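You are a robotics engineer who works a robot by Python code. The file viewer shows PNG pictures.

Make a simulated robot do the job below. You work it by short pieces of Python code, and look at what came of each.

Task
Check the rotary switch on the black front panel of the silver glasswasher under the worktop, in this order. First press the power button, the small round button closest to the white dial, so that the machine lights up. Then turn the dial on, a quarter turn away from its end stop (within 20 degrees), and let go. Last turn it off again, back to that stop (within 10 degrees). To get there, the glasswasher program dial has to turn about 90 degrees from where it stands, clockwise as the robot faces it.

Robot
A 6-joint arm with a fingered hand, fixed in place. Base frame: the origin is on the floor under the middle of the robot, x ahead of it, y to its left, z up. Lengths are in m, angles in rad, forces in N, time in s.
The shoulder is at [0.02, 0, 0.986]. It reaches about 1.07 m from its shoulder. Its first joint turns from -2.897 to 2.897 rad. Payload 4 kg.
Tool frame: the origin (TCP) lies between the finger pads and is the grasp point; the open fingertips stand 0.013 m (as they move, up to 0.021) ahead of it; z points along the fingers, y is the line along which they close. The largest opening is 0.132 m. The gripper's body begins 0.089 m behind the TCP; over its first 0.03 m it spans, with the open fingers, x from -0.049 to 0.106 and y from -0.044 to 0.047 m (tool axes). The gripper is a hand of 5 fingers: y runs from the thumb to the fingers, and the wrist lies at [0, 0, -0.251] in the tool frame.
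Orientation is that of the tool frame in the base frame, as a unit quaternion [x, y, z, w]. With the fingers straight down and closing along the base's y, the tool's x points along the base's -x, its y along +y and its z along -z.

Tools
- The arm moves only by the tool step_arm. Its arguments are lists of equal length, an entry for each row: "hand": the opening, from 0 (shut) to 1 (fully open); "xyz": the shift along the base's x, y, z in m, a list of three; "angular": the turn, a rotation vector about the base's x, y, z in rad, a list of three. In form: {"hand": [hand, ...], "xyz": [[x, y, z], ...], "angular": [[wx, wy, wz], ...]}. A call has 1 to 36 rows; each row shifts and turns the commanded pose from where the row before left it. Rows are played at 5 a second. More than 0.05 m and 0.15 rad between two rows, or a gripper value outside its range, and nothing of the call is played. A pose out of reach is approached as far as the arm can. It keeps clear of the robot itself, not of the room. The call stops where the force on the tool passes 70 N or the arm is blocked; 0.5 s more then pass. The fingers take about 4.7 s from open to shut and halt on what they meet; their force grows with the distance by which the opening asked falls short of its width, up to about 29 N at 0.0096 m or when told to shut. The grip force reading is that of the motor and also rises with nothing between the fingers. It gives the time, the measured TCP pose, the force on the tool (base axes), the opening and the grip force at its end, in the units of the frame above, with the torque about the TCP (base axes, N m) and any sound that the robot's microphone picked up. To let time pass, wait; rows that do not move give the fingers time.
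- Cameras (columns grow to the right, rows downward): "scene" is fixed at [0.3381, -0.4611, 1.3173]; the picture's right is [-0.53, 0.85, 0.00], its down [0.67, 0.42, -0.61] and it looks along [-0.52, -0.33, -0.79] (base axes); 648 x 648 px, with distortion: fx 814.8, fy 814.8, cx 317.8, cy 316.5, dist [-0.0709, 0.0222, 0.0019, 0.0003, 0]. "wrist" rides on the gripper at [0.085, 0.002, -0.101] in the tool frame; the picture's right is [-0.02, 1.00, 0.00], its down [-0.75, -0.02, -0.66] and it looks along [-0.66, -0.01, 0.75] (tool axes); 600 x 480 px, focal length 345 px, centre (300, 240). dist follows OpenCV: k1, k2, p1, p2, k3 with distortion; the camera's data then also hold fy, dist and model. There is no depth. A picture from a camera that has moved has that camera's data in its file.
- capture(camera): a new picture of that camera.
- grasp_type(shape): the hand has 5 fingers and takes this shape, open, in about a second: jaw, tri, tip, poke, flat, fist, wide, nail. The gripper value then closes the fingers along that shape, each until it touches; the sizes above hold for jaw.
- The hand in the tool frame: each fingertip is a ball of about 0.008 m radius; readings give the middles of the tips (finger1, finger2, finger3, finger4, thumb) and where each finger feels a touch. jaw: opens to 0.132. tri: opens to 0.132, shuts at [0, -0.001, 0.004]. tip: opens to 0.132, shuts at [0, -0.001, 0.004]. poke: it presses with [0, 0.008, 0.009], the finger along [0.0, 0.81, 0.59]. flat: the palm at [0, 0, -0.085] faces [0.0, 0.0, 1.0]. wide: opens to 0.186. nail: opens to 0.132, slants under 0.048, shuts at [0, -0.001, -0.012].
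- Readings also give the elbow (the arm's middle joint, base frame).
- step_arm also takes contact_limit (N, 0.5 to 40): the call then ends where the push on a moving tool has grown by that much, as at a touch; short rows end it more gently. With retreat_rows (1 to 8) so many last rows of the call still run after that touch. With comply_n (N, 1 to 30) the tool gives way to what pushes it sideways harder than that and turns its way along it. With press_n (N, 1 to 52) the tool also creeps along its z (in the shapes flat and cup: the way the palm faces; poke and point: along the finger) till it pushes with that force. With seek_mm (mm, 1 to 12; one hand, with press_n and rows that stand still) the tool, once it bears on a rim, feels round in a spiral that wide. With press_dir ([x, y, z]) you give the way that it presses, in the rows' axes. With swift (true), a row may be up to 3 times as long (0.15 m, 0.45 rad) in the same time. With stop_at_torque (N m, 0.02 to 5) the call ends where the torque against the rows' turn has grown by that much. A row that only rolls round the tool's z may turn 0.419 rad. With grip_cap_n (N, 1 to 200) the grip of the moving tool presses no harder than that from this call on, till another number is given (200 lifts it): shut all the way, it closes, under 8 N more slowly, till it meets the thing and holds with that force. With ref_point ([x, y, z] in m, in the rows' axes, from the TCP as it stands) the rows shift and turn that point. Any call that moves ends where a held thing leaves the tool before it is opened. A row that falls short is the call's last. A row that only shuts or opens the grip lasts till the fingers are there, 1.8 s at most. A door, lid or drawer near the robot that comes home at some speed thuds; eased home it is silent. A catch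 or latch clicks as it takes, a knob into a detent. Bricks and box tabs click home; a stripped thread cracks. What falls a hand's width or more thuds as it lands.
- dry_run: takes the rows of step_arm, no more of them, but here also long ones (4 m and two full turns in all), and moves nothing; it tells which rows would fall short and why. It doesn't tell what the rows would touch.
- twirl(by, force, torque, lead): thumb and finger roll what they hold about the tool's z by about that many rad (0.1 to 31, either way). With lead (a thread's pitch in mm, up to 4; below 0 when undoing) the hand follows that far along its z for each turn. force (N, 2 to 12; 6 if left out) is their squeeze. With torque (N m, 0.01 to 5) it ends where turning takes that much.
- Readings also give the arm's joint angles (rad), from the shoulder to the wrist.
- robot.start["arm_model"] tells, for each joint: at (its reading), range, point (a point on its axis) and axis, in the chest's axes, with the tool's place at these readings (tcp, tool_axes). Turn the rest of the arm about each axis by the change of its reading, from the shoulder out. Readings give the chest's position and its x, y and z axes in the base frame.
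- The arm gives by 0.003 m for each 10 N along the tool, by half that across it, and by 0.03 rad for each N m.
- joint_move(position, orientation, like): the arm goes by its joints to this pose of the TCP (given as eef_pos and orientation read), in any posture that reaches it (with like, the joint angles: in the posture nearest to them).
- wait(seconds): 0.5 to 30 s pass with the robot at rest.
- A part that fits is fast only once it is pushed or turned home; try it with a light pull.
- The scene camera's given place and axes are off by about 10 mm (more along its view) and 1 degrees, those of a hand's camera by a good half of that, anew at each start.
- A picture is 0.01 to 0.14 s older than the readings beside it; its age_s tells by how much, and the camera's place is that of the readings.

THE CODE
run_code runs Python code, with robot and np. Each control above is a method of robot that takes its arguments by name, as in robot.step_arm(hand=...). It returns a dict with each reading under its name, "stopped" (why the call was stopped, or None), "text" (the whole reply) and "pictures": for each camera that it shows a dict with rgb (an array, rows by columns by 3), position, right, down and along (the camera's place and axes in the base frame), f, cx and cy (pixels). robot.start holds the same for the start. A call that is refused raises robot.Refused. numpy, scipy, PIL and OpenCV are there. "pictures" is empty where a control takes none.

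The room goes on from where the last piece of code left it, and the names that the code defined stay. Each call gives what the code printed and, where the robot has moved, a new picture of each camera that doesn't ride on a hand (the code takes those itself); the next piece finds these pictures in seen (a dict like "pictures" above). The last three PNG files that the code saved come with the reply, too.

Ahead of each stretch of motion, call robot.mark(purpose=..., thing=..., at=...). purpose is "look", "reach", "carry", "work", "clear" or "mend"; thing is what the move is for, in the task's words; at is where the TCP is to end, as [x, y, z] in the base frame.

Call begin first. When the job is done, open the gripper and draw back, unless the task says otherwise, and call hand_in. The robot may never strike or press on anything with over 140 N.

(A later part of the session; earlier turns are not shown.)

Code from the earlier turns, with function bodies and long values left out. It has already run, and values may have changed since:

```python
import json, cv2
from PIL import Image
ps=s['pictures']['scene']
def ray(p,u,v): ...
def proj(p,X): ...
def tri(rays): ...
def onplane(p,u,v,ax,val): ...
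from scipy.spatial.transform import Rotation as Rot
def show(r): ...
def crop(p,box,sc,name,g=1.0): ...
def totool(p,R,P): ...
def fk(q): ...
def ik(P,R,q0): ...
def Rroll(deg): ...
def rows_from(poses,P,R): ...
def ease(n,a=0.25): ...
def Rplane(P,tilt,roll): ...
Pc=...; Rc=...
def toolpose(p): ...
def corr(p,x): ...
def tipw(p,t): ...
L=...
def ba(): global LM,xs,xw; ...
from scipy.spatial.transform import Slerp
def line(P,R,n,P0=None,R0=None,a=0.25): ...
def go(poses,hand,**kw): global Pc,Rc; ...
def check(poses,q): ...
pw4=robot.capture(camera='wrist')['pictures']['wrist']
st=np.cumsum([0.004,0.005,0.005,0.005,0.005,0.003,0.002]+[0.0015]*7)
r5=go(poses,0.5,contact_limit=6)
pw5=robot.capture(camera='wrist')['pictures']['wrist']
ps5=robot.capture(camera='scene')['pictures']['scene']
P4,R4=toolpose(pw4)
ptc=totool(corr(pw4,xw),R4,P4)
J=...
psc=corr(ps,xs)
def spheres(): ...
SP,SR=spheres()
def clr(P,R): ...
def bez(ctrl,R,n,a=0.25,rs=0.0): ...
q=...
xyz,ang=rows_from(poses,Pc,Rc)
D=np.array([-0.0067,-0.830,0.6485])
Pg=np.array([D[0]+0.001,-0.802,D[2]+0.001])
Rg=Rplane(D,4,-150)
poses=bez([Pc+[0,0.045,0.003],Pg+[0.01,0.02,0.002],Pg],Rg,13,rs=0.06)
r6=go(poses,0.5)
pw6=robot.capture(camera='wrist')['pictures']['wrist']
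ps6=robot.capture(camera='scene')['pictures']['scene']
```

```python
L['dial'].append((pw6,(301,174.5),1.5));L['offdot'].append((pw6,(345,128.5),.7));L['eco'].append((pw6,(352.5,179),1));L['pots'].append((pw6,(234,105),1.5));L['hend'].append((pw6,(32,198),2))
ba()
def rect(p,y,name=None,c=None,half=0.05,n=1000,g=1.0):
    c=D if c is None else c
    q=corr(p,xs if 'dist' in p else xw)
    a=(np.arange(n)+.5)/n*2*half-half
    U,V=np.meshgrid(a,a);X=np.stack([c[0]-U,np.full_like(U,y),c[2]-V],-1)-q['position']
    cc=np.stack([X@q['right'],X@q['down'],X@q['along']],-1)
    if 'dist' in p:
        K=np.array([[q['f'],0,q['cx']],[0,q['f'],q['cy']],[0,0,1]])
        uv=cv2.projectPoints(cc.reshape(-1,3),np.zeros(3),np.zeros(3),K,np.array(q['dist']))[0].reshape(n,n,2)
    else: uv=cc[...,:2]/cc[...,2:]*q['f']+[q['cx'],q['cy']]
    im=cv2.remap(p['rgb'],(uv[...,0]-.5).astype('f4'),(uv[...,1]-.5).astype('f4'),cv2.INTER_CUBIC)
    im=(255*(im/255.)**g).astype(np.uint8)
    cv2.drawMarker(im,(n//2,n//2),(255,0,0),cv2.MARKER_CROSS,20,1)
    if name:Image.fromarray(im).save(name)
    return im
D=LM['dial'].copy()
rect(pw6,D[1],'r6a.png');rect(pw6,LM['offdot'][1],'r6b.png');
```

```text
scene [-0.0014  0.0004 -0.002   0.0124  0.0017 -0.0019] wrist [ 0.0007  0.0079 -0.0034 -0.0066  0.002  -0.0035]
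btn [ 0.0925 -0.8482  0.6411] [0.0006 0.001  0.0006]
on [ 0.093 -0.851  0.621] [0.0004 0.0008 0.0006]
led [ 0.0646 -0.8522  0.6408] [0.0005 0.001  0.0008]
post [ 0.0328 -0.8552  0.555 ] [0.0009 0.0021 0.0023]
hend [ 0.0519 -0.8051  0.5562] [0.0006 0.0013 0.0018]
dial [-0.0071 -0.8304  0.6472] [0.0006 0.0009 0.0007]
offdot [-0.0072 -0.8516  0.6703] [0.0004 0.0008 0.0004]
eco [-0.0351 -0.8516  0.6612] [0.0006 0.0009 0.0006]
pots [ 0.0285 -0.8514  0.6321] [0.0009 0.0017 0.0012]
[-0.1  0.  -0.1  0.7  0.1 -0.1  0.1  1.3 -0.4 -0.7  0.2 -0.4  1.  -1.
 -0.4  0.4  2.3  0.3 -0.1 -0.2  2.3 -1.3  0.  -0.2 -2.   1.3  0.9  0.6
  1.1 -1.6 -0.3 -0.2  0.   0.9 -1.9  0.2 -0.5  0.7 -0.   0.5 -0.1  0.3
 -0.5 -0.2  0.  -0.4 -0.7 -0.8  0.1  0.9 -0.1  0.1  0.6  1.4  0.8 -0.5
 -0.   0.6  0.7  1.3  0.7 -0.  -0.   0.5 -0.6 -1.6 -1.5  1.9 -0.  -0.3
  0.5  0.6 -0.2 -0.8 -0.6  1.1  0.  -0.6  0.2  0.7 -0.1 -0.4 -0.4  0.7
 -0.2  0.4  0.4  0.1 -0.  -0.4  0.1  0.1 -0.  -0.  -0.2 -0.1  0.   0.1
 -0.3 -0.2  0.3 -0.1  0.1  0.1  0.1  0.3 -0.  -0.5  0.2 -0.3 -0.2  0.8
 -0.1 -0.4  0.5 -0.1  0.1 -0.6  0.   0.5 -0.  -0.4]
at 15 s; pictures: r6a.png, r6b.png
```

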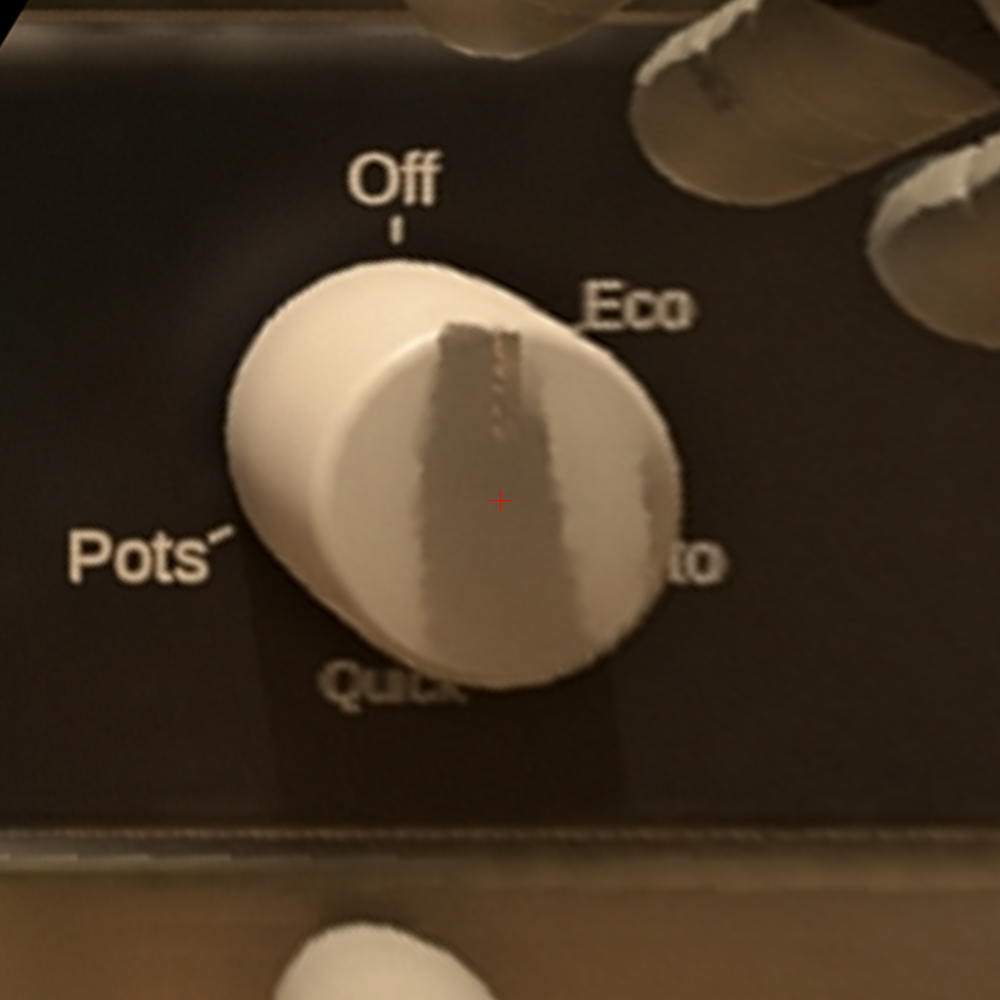

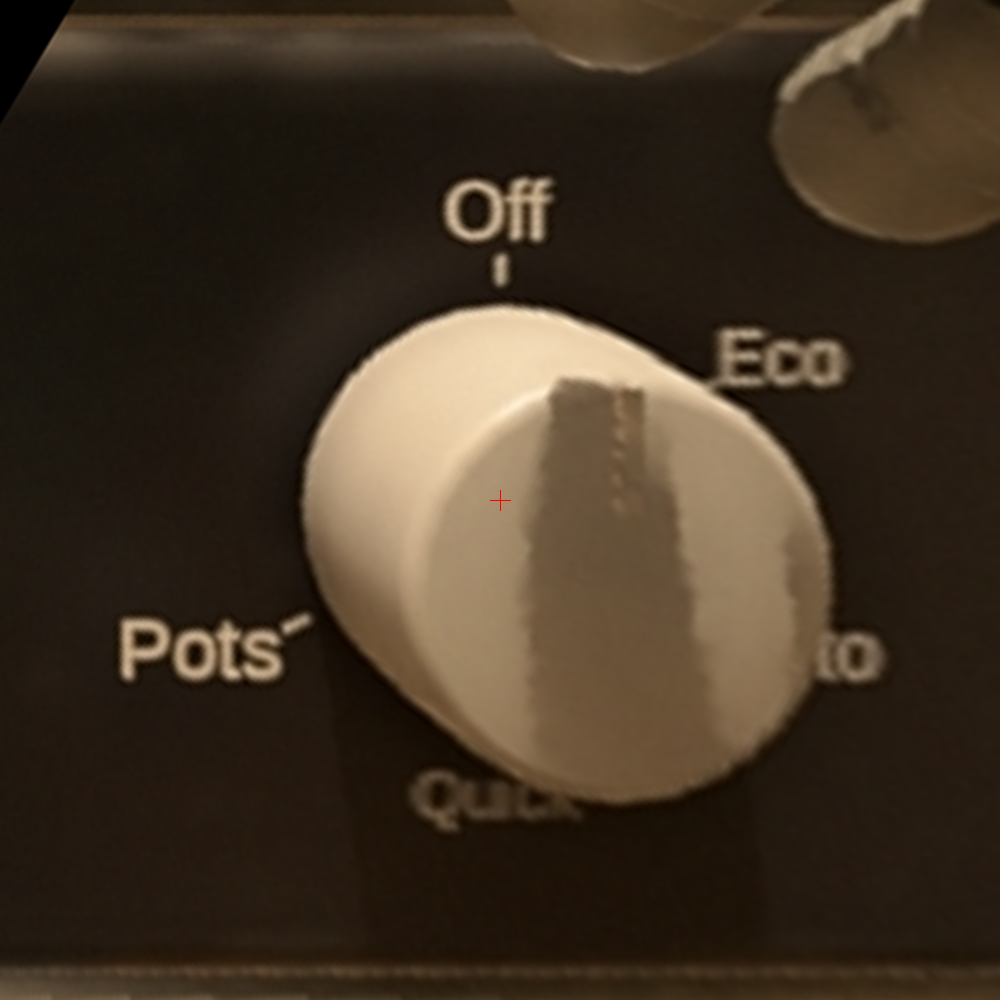

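```python
D=np.array([-0.0071,-0.8304,0.6468])
Pm,Rm=toolpose(pw6);print(Pm,np.degrees(Rot.from_matrix(Rm@Rc.T).as_rotvec()))
Pc=(Pm+np.array(r6['eef_pos']))/2;Rc=Rm
def dialpose(roll,y=-0.8325):
    R=Rroll(roll);return np.array([D[0],y,D[2]])-R@np.array([0,0.0007,0]),R
Pd,Rd_=dialpose(-150)
poses=line(Pd,Rd_,7,a=0.3);check(poses,r6['joint angles'])
robot.mark(purpose='reach',thing='white dial',at=Pd.tolist())
r7=go(poses,np.linspace(0.5,0.4,7),contact_limit=5)
if r7['stopped'] is None:
    r7=go([(Pc,Rc)]*3,0.18,grip_cap_n=12)
pw7=robot.capture(camera='wrist')['pictures']['wrist'];crop(pw7,(0,0,600,480),2,'w7.png',0.7)
rect(pw7,D[1],'r7.png');
```

```text
[-0.0056 -0.8024  0.6481] [ 0.2249 -0.409  -0.1422]
[-0.0058 -0.8042  0.6482] [ 1.601   1.4247  0.      1.5546  0.0098 -1.338   0.5401] 0.0
[-0.006  -0.8085  0.6479] [ 1.6165  1.4343  0.      1.5335 -0.0787 -1.3367  0.4518] 0.0
[-0.0062 -0.8146  0.6475] [ 1.6358  1.45    0.      1.5014 -0.1887 -1.3319  0.3427] 0.0
[-0.0064 -0.8206  0.647 ] [ 1.6514  1.4671  0.      1.4669 -0.2783 -1.3246  0.2544] 0.0
[-0.0066 -0.8267  0.6466] [ 1.6638  1.4849  0.      1.4309 -0.3491 -1.3158  0.1853] 0.0
[-0.0067 -0.8311  0.6463] [ 1.6711  1.4978  0.      1.4044 -0.3902 -1.3088  0.1455] 0.0
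[-0.0068 -0.8325  0.6462] [ 1.6732  1.5021  0.      1.3954 -0.4024 -1.3064  0.1337] 0.0
time_s: 16.9
eef_pos: [-0.0071, -0.8331, 0.6455]
orientation: [0.684, -0.181, 0.18, 0.684]
ft_force: [-0.4, 0.3, 0.6]
ft_torque: [0.03, 0.02, -0.01]
finger_gap: 0.0521
finger_force: 0.2
shape: jaw
fingertips: [[0.0355, 0.0352, 0.006], [0.0125, 0.0349, 0.0053], [-0.0121, 0.0352, 0.005], [-0.0352, 0.0352, 0.0055], [0.0005, -0.0348, 0.0028]]
joint angles: [1.672, 1.503, 0.0, 1.391, -0.393, -1.304, 0.136]
elbow: [-0.0227, -0.4499, 0.9764]
joints allow a turn about the tool's z of: [2.967, -3.142]
chest position: [-0.0001, -0.0004, 0.9857]
chest axes: [[1.0, -0.0001, 0.0], [0.0001, 1.0, 0.0], [0.0, 0.0, 1.0]]
time_s: 18.6
eef_pos: [-0.0068, -0.8326, 0.6451]
orientation: [0.683, -0.182, 0.181, 0.683]
ft_force: [2.4, 1.2, -0.8]
mean force: [0.64, 0.12, 0.0]
ft_torque: [-0.04, -0.03, -0.01]
finger_gap: 0.0286
finger_force: 11.7
shape: jaw
fingertips: [[0.0357, 0.017, 0.0041], [0.0122, 0.0243, 0.0059], [-0.0115, 0.0239, 0.0042], [-0.0341, 0.0183, 0.0042], [0.0, -0.0238, 0.0034]]
touch: [-, [0.01, 0.0189, 0.0065], [-0.0089, 0.0185, 0.0064], -, [-0.0015, -0.0175, 0.0024]]
joint angles: [1.672, 1.504, 0.0, 1.391, -0.396, -1.306, 0.134]
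elbow: [-0.0227, -0.4499, 0.9764]
joints allow a turn about the tool's z of: [2.967, -3.142]
chest position: [-0.0001, -0.0004, 0.9857]
chest axes: [[1.0, 0.0, 0.0], [0.0, 1.0, 0.0], [0.0, 0.0, 1.0]]
at 19 s; pictures: scene, w7.png, r7.png
```

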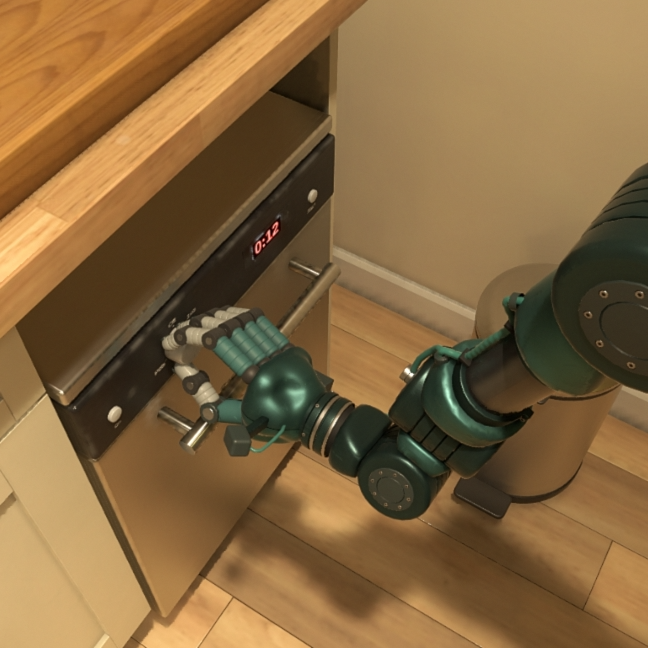

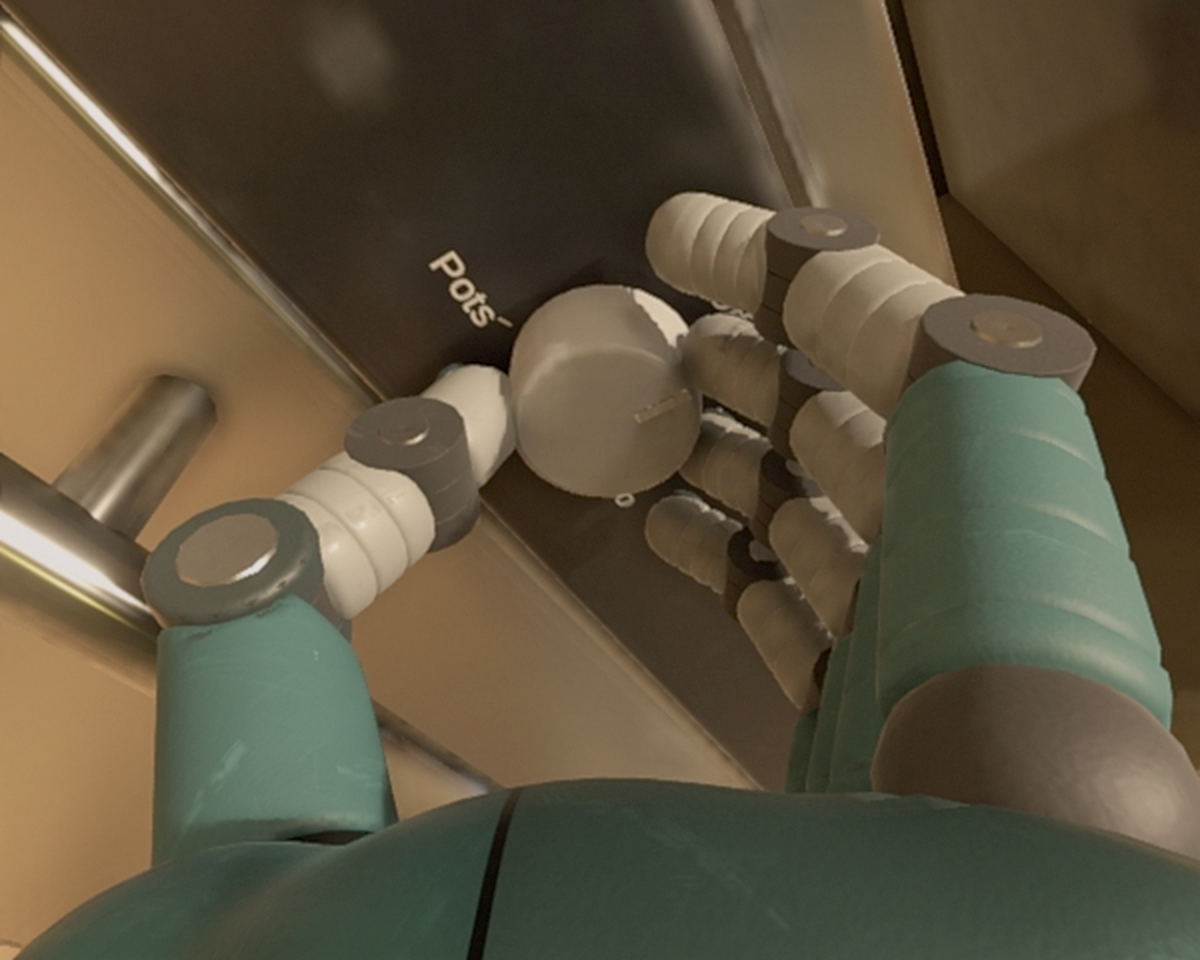

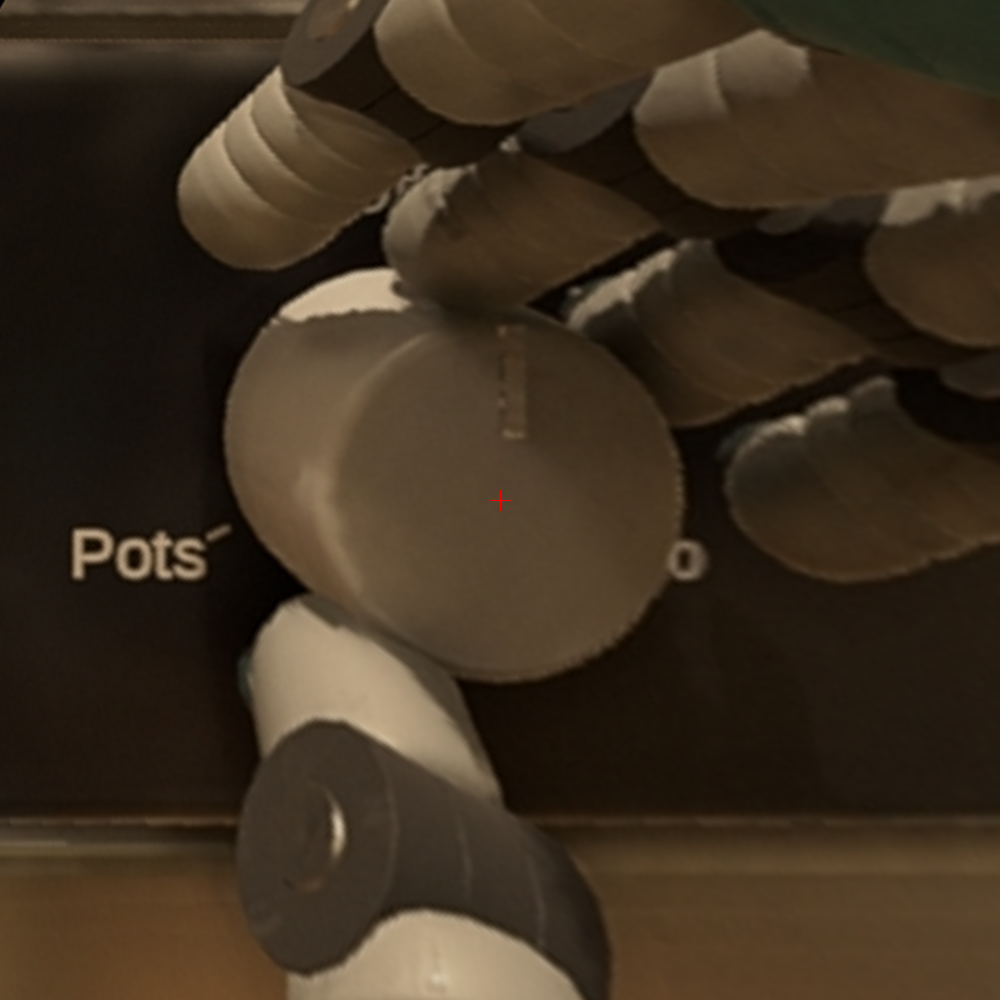

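```python
off=np.array([0,0.0016,0])
def turn(deg,n):
    c=Pc+Rc@off;out=[]
    for t in ease(n):
        R=Rc@Rot.from_rotvec([0,0,np.radians(deg)*t]).as_matrix();out.append((c-R@off,R))
    return out
poses=turn(90,15)
robot.mark(purpose='work',thing='white dial',at=poses[-1][0].tolist())
r8=go(poses,0.18,stop_at_torque=0.6)
pw8=robot.capture(camera='wrist')['pictures']['wrist'];crop(pw8,(0,0,600,480),2,'w8.png',0.7)
rect(pw8,D[1],'r8.png',g=0.8);
```

```text
time_s: 21.8
eef_pos: [-0.0057, -0.8325, 0.647]
orientation: [-0.353, 0.613, -0.611, -0.355]
ft_force: [1.4, -1.3, -3.3]
ft_torque: [0.03, -0.03, -0.04]
finger_gap: 0.0284
finger_force: 12.2
shape: jaw
fingertips: [[0.0357, 0.017, 0.0041], [0.012, 0.0239, 0.0056], [-0.0121, 0.0245, 0.0068], [-0.0341, 0.0183, 0.0042], [0.0, -0.0238, 0.0034]]
touch: [-, [0.0088, 0.0194, 0.0058], [-0.0083, 0.0191, 0.0052], -, [0.0002, -0.015, 0.0026]]
joint angles: [1.663, 1.494, 0.0, 1.403, -0.358, -1.309, 1.745]
elbow: [-0.0205, -0.4569, 0.9828]
joints allow a turn about the tool's z of: [1.222, -4.712]
chest position: [-0.0001, -0.0005, 0.9857]
chest axes: [[1.0, 0.0, 0.0], [0.0, 1.0, 0.0001], [0.0, -0.0001, 1.0]]
heard: click
at 22 s; pictures: scene, w8.png, r8.png
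```

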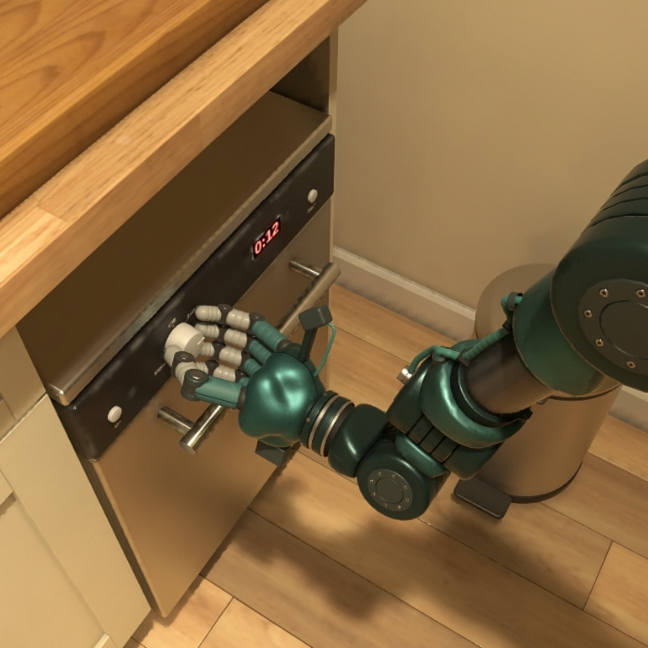

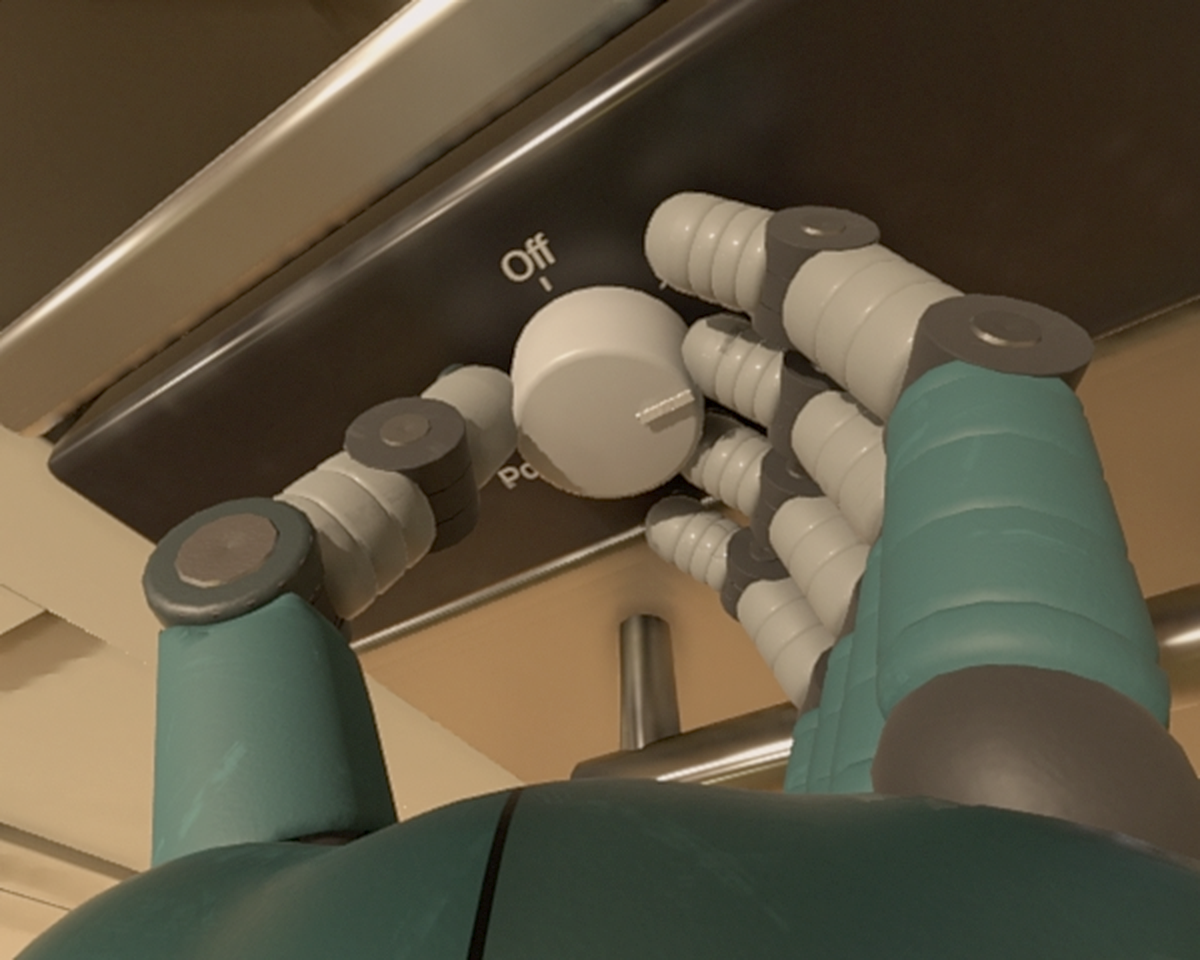

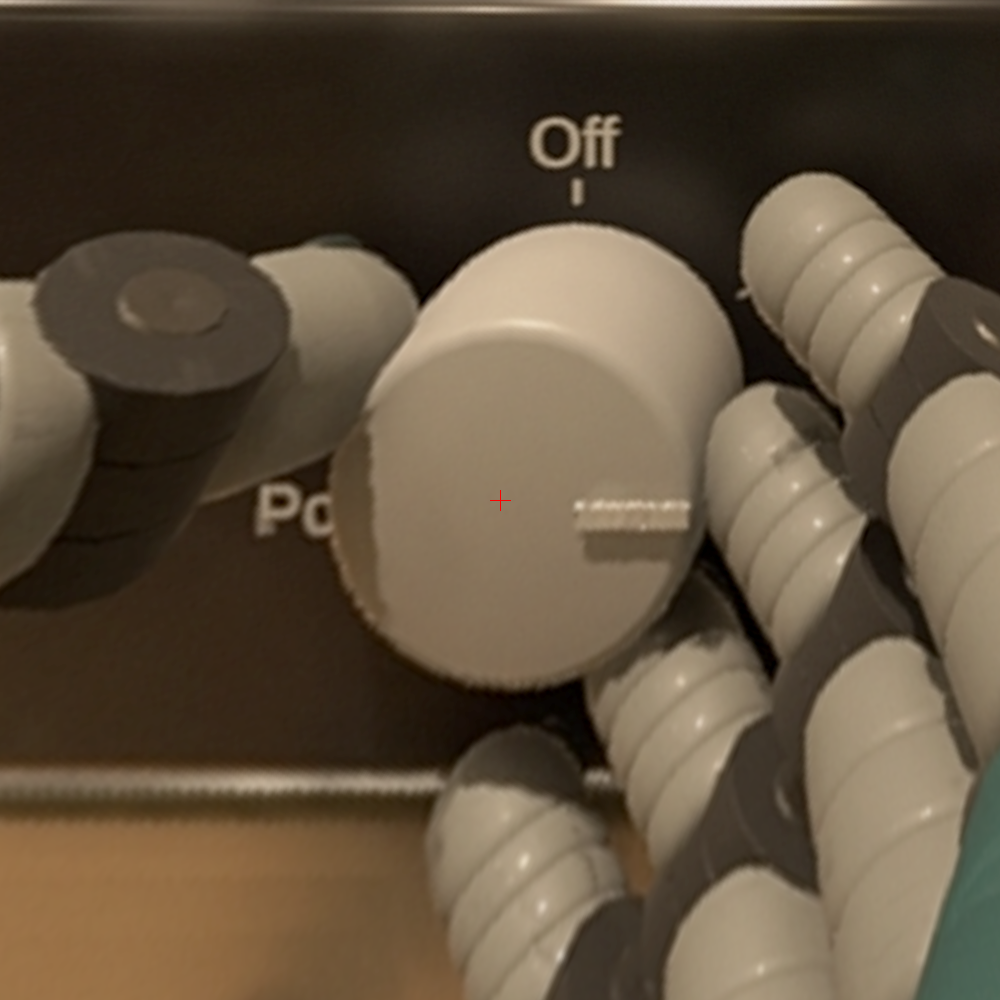

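```python
robot.mark(purpose='clear',thing='white dial',at=Pc.tolist())
r9=go([(Pc,Rc)],0.55)
r9=robot.wait(seconds=1.5);print(r9['text'])
pw9=robot.capture(camera='wrist')['pictures']['wrist'];crop(pw9,(0,0,600,480),2,'w9.png',0.7)
rect(pw9,D[1],'r9.png',g=0.8);
```

```text
time_s: 24.1
eef_pos: [-0.0057, -0.8324, 0.647]
orientation: [0.354, -0.612, 0.612, 0.355]
ft_force: [-0.2, -0.8, 0.2]
mean force: [0.5, 0.05, -0.66]
ft_torque: [-0.01, -0.03, 0.03]
finger_gap: 0.0725
finger_force: 0.0
shape: jaw
fingertips: [[0.0345, 0.0437, 0.0049], [0.0121, 0.0437, 0.0051], [-0.012, 0.0442, 0.0058], [-0.035, 0.0441, 0.0046], [-0.0003, -0.0465, 0.0021]]
joint angles: [1.665, 1.496, 0.0, 1.4, -0.367, -1.311, 1.737]
elbow: [-0.0196, -0.4552, 0.9797]
joints allow a turn about the tool's z of: [1.222, -4.887]
chest position: [-0.0001, -0.0004, 0.9857]
chest axes: [[1.0, 0.0, 0.0], [0.0, 1.0, 0.0], [0.0, 0.0, 1.0]]
time_s: 25.6
eef_pos: [-0.0057, -0.8325, 0.6471]
orientation: [0.354, -0.611, 0.612, 0.355]
ft_force: [0.6, 0.7, 0.1]
mean force: [-0.01, -0.05, 0.01]
ft_torque: [-0.01, -0.01, -0.02]
finger_gap: 0.0726
finger_force: 0.1
shape: jaw
fingertips: [[0.0345, 0.0437, 0.0049], [0.0121, 0.0437, 0.0051], [-0.012, 0.0442, 0.0058], [-0.035, 0.0441, 0.0046], [-0.0003, -0.0465, 0.0021]]
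joint angles: [1.665, 1.496, 0.0, 1.4, -0.367, -1.311, 1.737]
elbow: [-0.0196, -0.4552, 0.9797]
chest position: [-0.0001, -0.0004, 0.9857]
chest axes: [[1.0, 0.0, 0.0], [0.0, 1.0, 0.0], [0.0, 0.0, 1.0]]
at 26 s; pictures: scene, w9.png, r9.png
```

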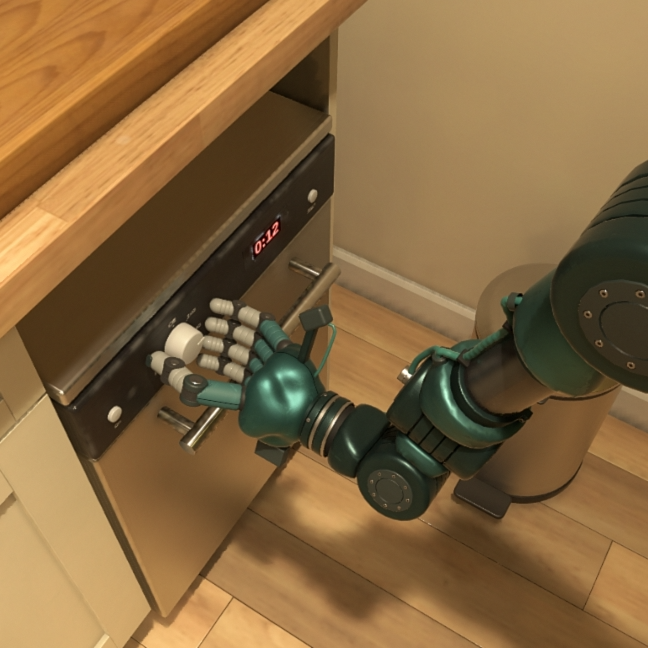

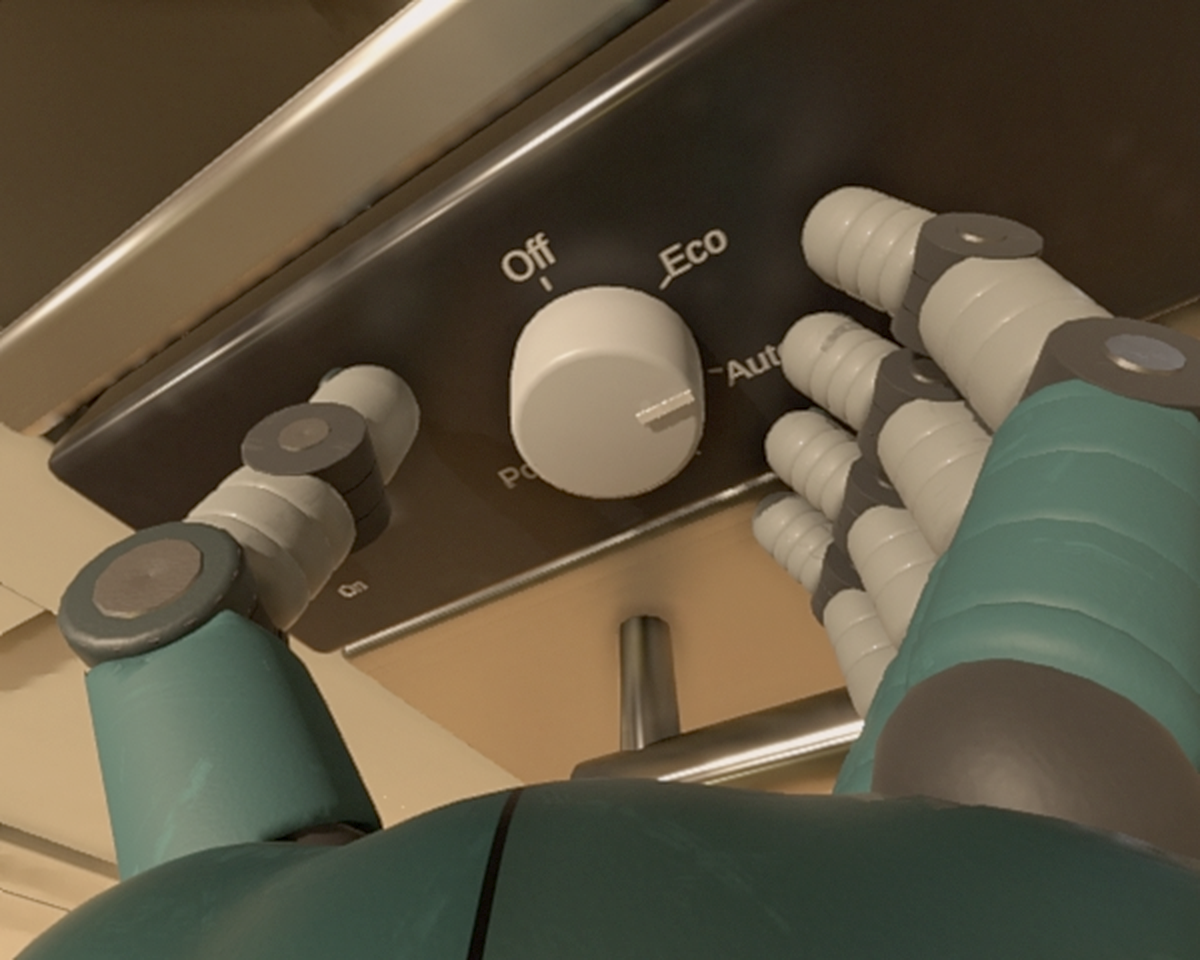

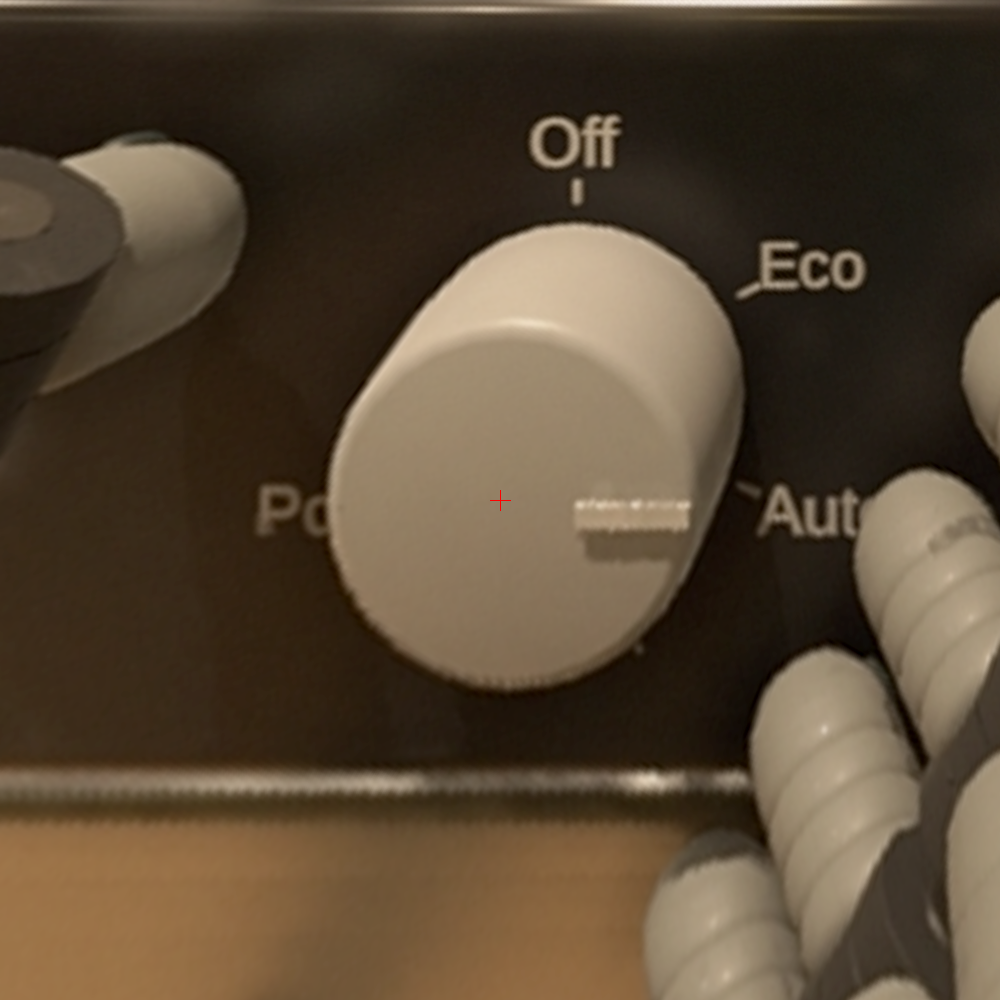

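```python
robot.mark(purpose='reach',thing='white dial',at=Pc.tolist())
r10=go([(Pc,Rc)]*2,0.18,grip_cap_n=12)
if r10['stopped'] is None and r10['finger_force']>8:
    poses=turn(-91,15)
    robot.mark(purpose='work',thing='white dial',at=poses[-1][0].tolist())
    r10=go(poses,0.18,stop_at_torque=0.3)
pw10=robot.capture(camera='wrist')['pictures']['wrist'];crop(pw10,(0,0,600,480),2,'w10.png',0.7)
rect(pw10,D[1],'r10.png',g=0.7);
```

```text
time_s: 27.4
eef_pos: [-0.0057, -0.8327, 0.6471]
orientation: [0.354, -0.612, 0.612, 0.356]
ft_force: [0.6, -0.7, -0.7]
mean force: [-0.46, -0.25, -0.21]
ft_torque: [0.02, -0.02, -0.03]
finger_gap: 0.0272
finger_force: 11.9
shape: jaw
fingertips: [[0.0352, 0.0163, 0.0042], [0.0117, 0.0243, 0.0064], [-0.0129, 0.0237, 0.0062], [-0.0348, 0.0159, 0.003], [-0.0002, -0.0238, 0.0026]]
touch: [-, [0.0095, 0.0192, 0.0058], [-0.0082, 0.0198, 0.005], -, [0.0008, -0.0158, 0.003]]
joint angles: [1.663, 1.496, 0.0, 1.4, -0.36, -1.311, 1.742]
elbow: [-0.0199, -0.4533, 0.98]
joints allow a turn about the tool's z of: [1.222, -4.887]
chest position: [-0.0001, -0.0004, 0.9857]
chest axes: [[1.0, 0.0, 0.0], [0.0, 1.0, 0.0], [0.0, 0.0, 1.0]]
time_s: 30.7
eef_pos: [-0.0054, -0.8324, 0.6461]
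orientation: [0.683, -0.176, 0.176, 0.686]
ft_force: [0.6, -0.3, 0.9]
ft_torque: [-0.01, -0.12, -0.01]
finger_gap: 0.0273
finger_force: 10.8
shape: jaw
fingertips: [[0.0348, 0.0168, 0.0041], [0.0117, 0.0243, 0.0064], [-0.0129, 0.0237, 0.0062], [-0.0348, 0.0159, 0.003], [0.0005, -0.025, 0.0033]]
touch: [-, [0.0091, 0.0183, 0.0061], [-0.0094, 0.0175, 0.0063], -, [-0.0015, -0.0169, 0.0038]]
joint angles: [1.667, 1.503, 0.0, 1.393, -0.374, -1.311, 0.14]
elbow: [-0.0236, -0.4541, 0.9755]
joints allow a turn about the tool's z of: [2.967, -3.142]
chest position: [-0.0001, -0.0004, 0.9857]
chest axes: [[1.0, 0.0, 0.0], [0.0, 1.0, 0.0], [0.0, 0.0, 1.0]]
heard: click, click
at 31 s; pictures: scene, w10.png, r10.png
```

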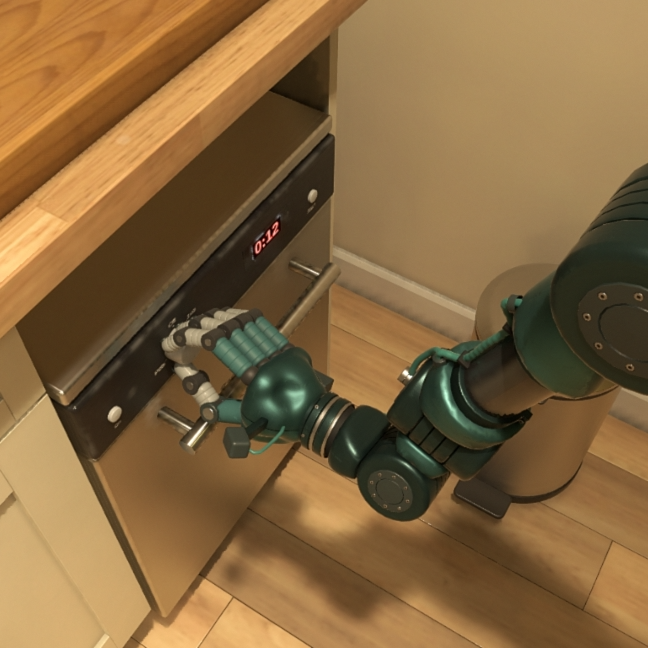

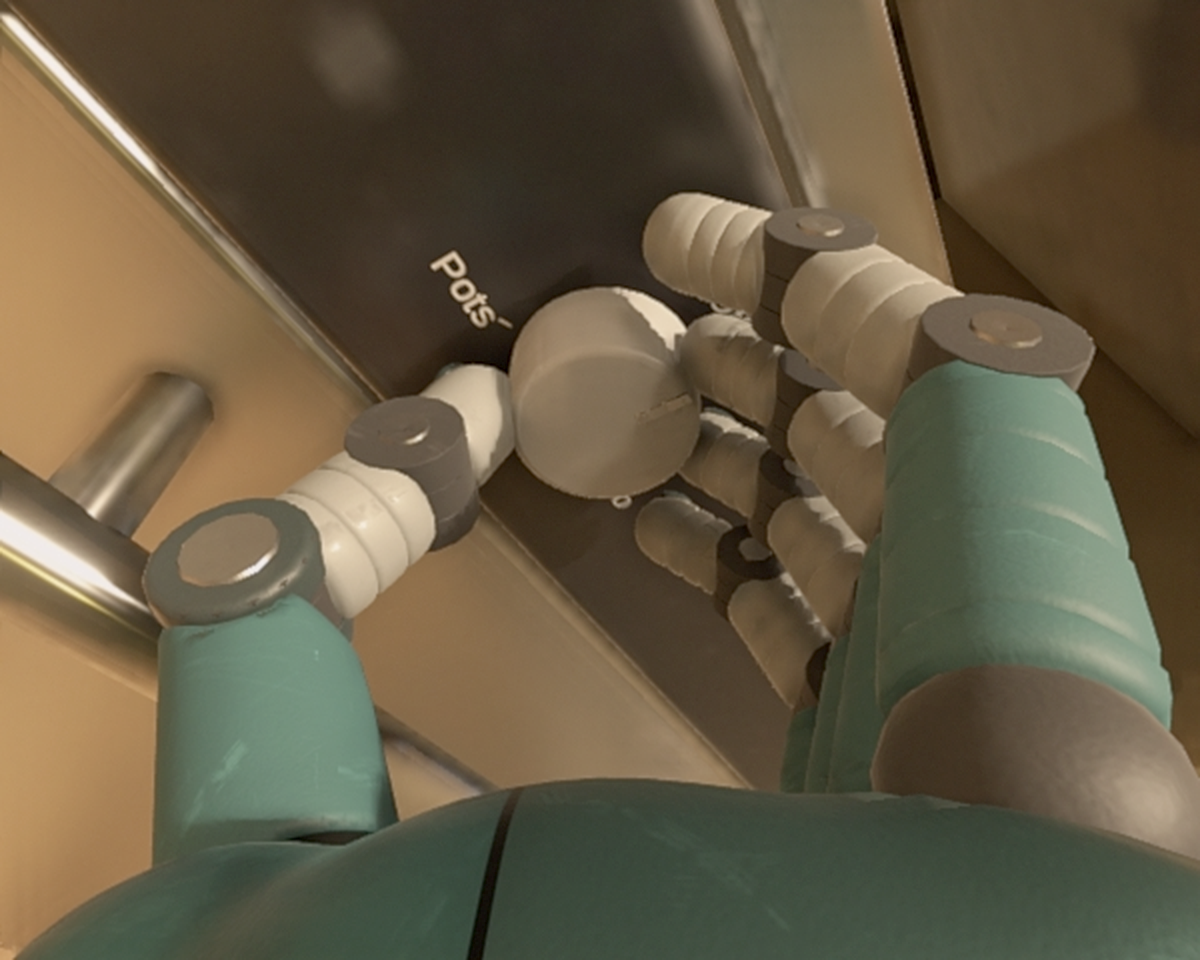

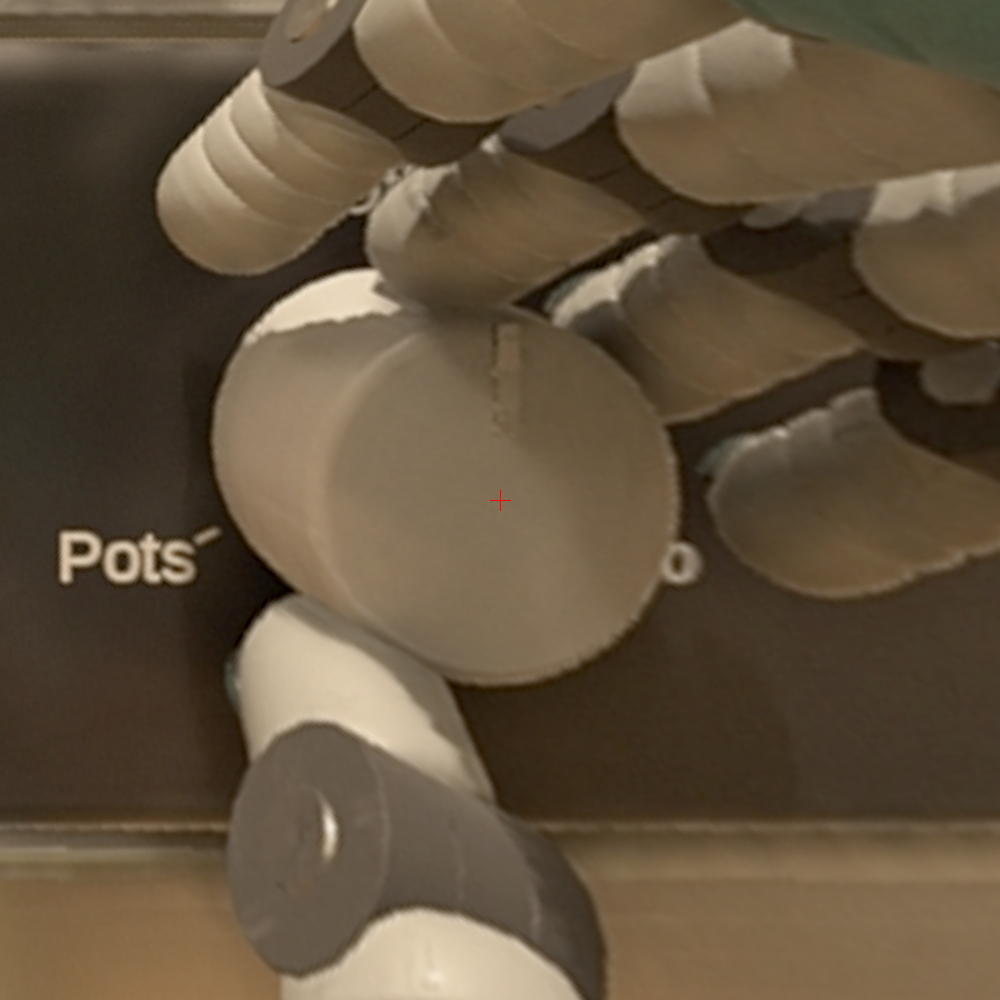

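```python
Pe=np.array([-0.004,-0.72,0.665]);Re=Rplane(Pe,22,-151)
poses=bez([Pc+[0,0.055,0.002],Pe],Re,9,a=0.3);check(poses,r10['joint angles'])
print(np.min([clr(*p) for p in poses],axis=0))
robot.mark(purpose='clear',thing='white dial',at=Pe.tolist())
r11=go([(Pc.copy(),Rc.copy())]+poses,np.r_[0.5,np.linspace(0.55,1,9)])
pw11=robot.capture(camera='wrist')['pictures']['wrist'];crop(pw11,(0,0,600,480),2,'w11.png',0.7)
ps11=robot.capture(camera='scene')['pictures']['scene']
Image.fromarray(np.hstack([rect(ps,D[1],n=500,half=0.04),rect(ps11,D[1],n=500,half=0.04),rect(pw11,D[1],n=500,half=0.04)])).save('r11.png')
```

```text
[-0.0068 -0.8293  0.6463] [ 1.6722  1.4923  0.      1.4151 -0.3936 -1.3059  0.124 ] 0.0
[-0.0067 -0.8196  0.6469] [ 1.6681  1.4632  0.      1.4727 -0.3613 -1.3034  0.1531] 0.0
[-0.0066 -0.8034  0.6483] [ 1.6587  1.4156  0.      1.5627 -0.2936 -1.2948  0.2163] 0.0
[-0.0063 -0.7857  0.6505] [ 1.646   1.3659  0.      1.6518 -0.2123 -1.2787  0.2942] 0.0
[-0.0058 -0.768   0.6535] [ 1.6329  1.3179  0.      1.7335 -0.1362 -1.2553  0.3686] 0.0
[-0.0053 -0.7501  0.6572] [ 1.6208  1.2712  0.      1.8087 -0.0732 -1.2252  0.4313] 0.0
[-0.0046 -0.7334  0.6613] [ 1.6108  1.2284  0.      1.8737 -0.0277 -1.192   0.4775] 0.0
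[-0.0042 -0.7234  0.664 ] [ 1.6054  1.2027  0.      1.9107 -0.0057 -1.1698  0.5002] 0.0
[-0.004 -0.72   0.665] [ 1.6037  1.1941  0.      1.9227  0.0009 -1.162   0.5071] 0.0
[0.0244 0.012  0.0061]
time_s: 34.4
eef_pos: [-0.0054, -0.7189, 0.6635]
orientation: [0.798, -0.221, 0.131, 0.545]
ft_force: [0.1, -0.1, 0.0]
ft_torque: [0.0, 0.0, 0.03]
finger_gap: 0.1118
finger_force: 0.1
shape: jaw
fingertips: [[0.0355, 0.0677, 0.0051], [0.0125, 0.0681, 0.0053], [-0.0116, 0.068, 0.0053], [-0.035, 0.0673, 0.0049], [0.0003, -0.0683, 0.0027]]
joint angles: [1.607, 1.196, 0.0, 1.925, -0.009, -1.168, 0.494]
elbow: [0.0034, -0.4383, 1.1151]
joints allow a turn about the tool's z of: [2.443, -3.491]
chest position: [-0.0001, -0.0004, 0.9857]
chest axes: [[1.0, 0.0, 0.0], [0.0, 1.0, 0.0], [0.0, 0.0, 1.0]]
at 35 s; pictures: scene, w11.png, r11.png
```

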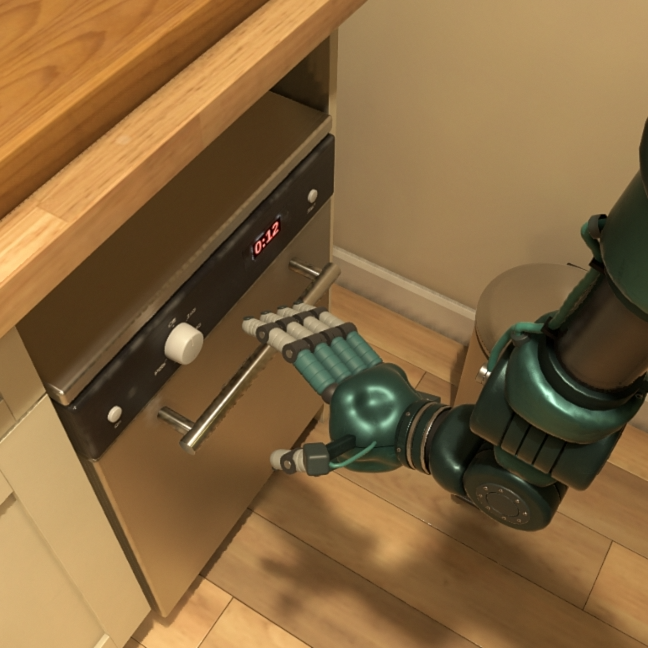

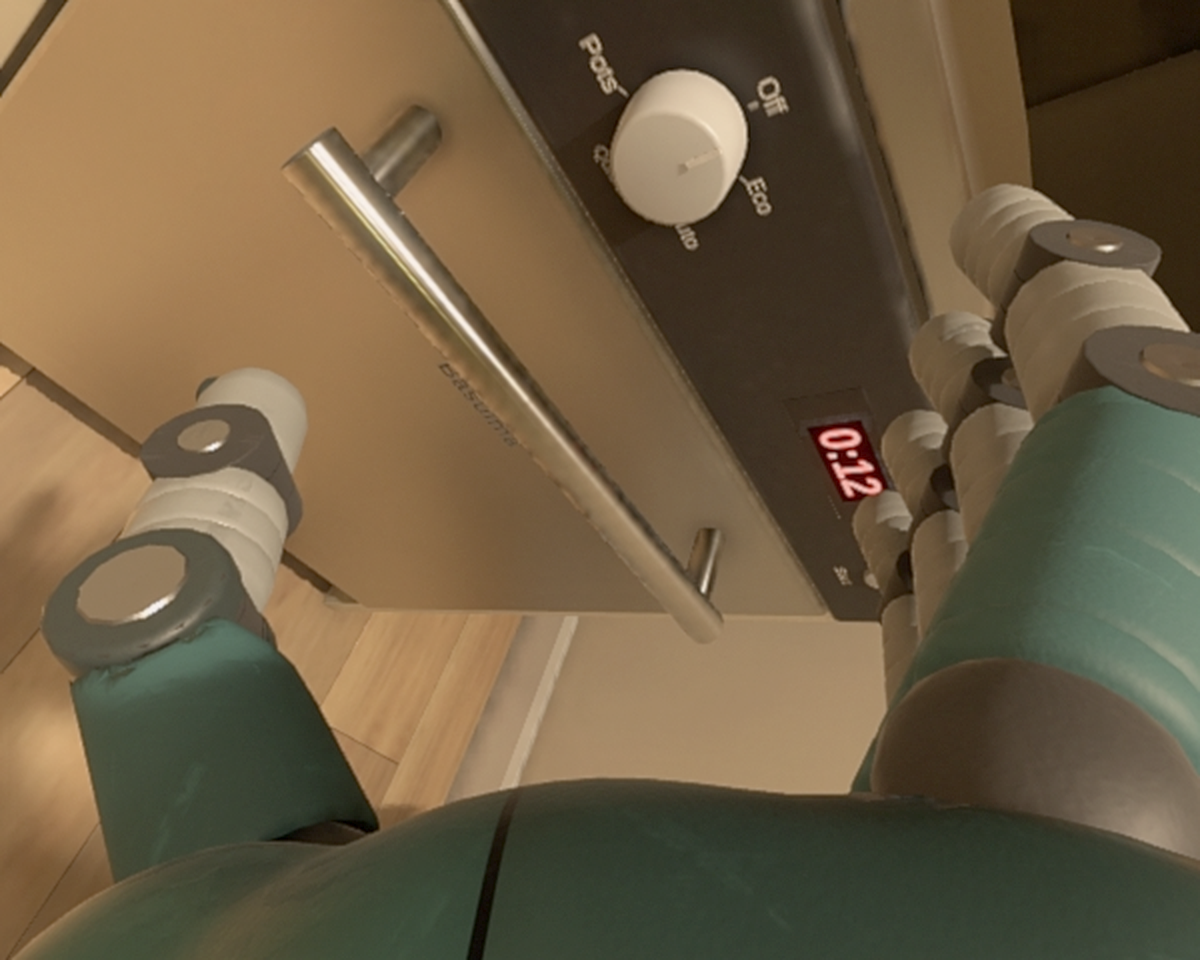

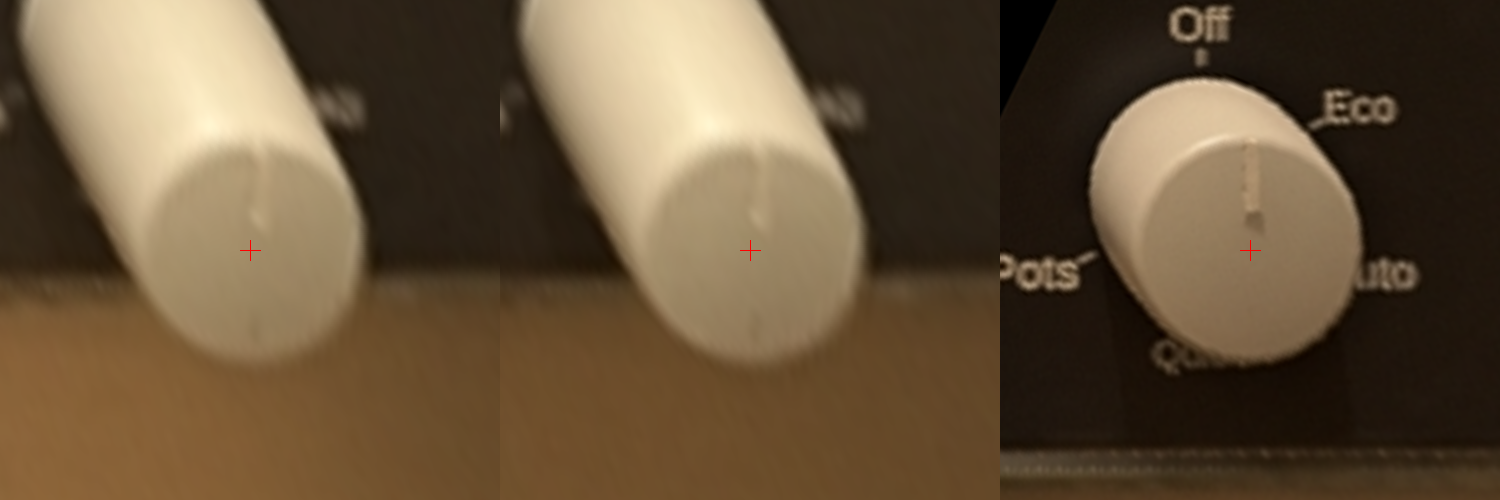

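Request:
hand_in()

```text
Handed in.
```

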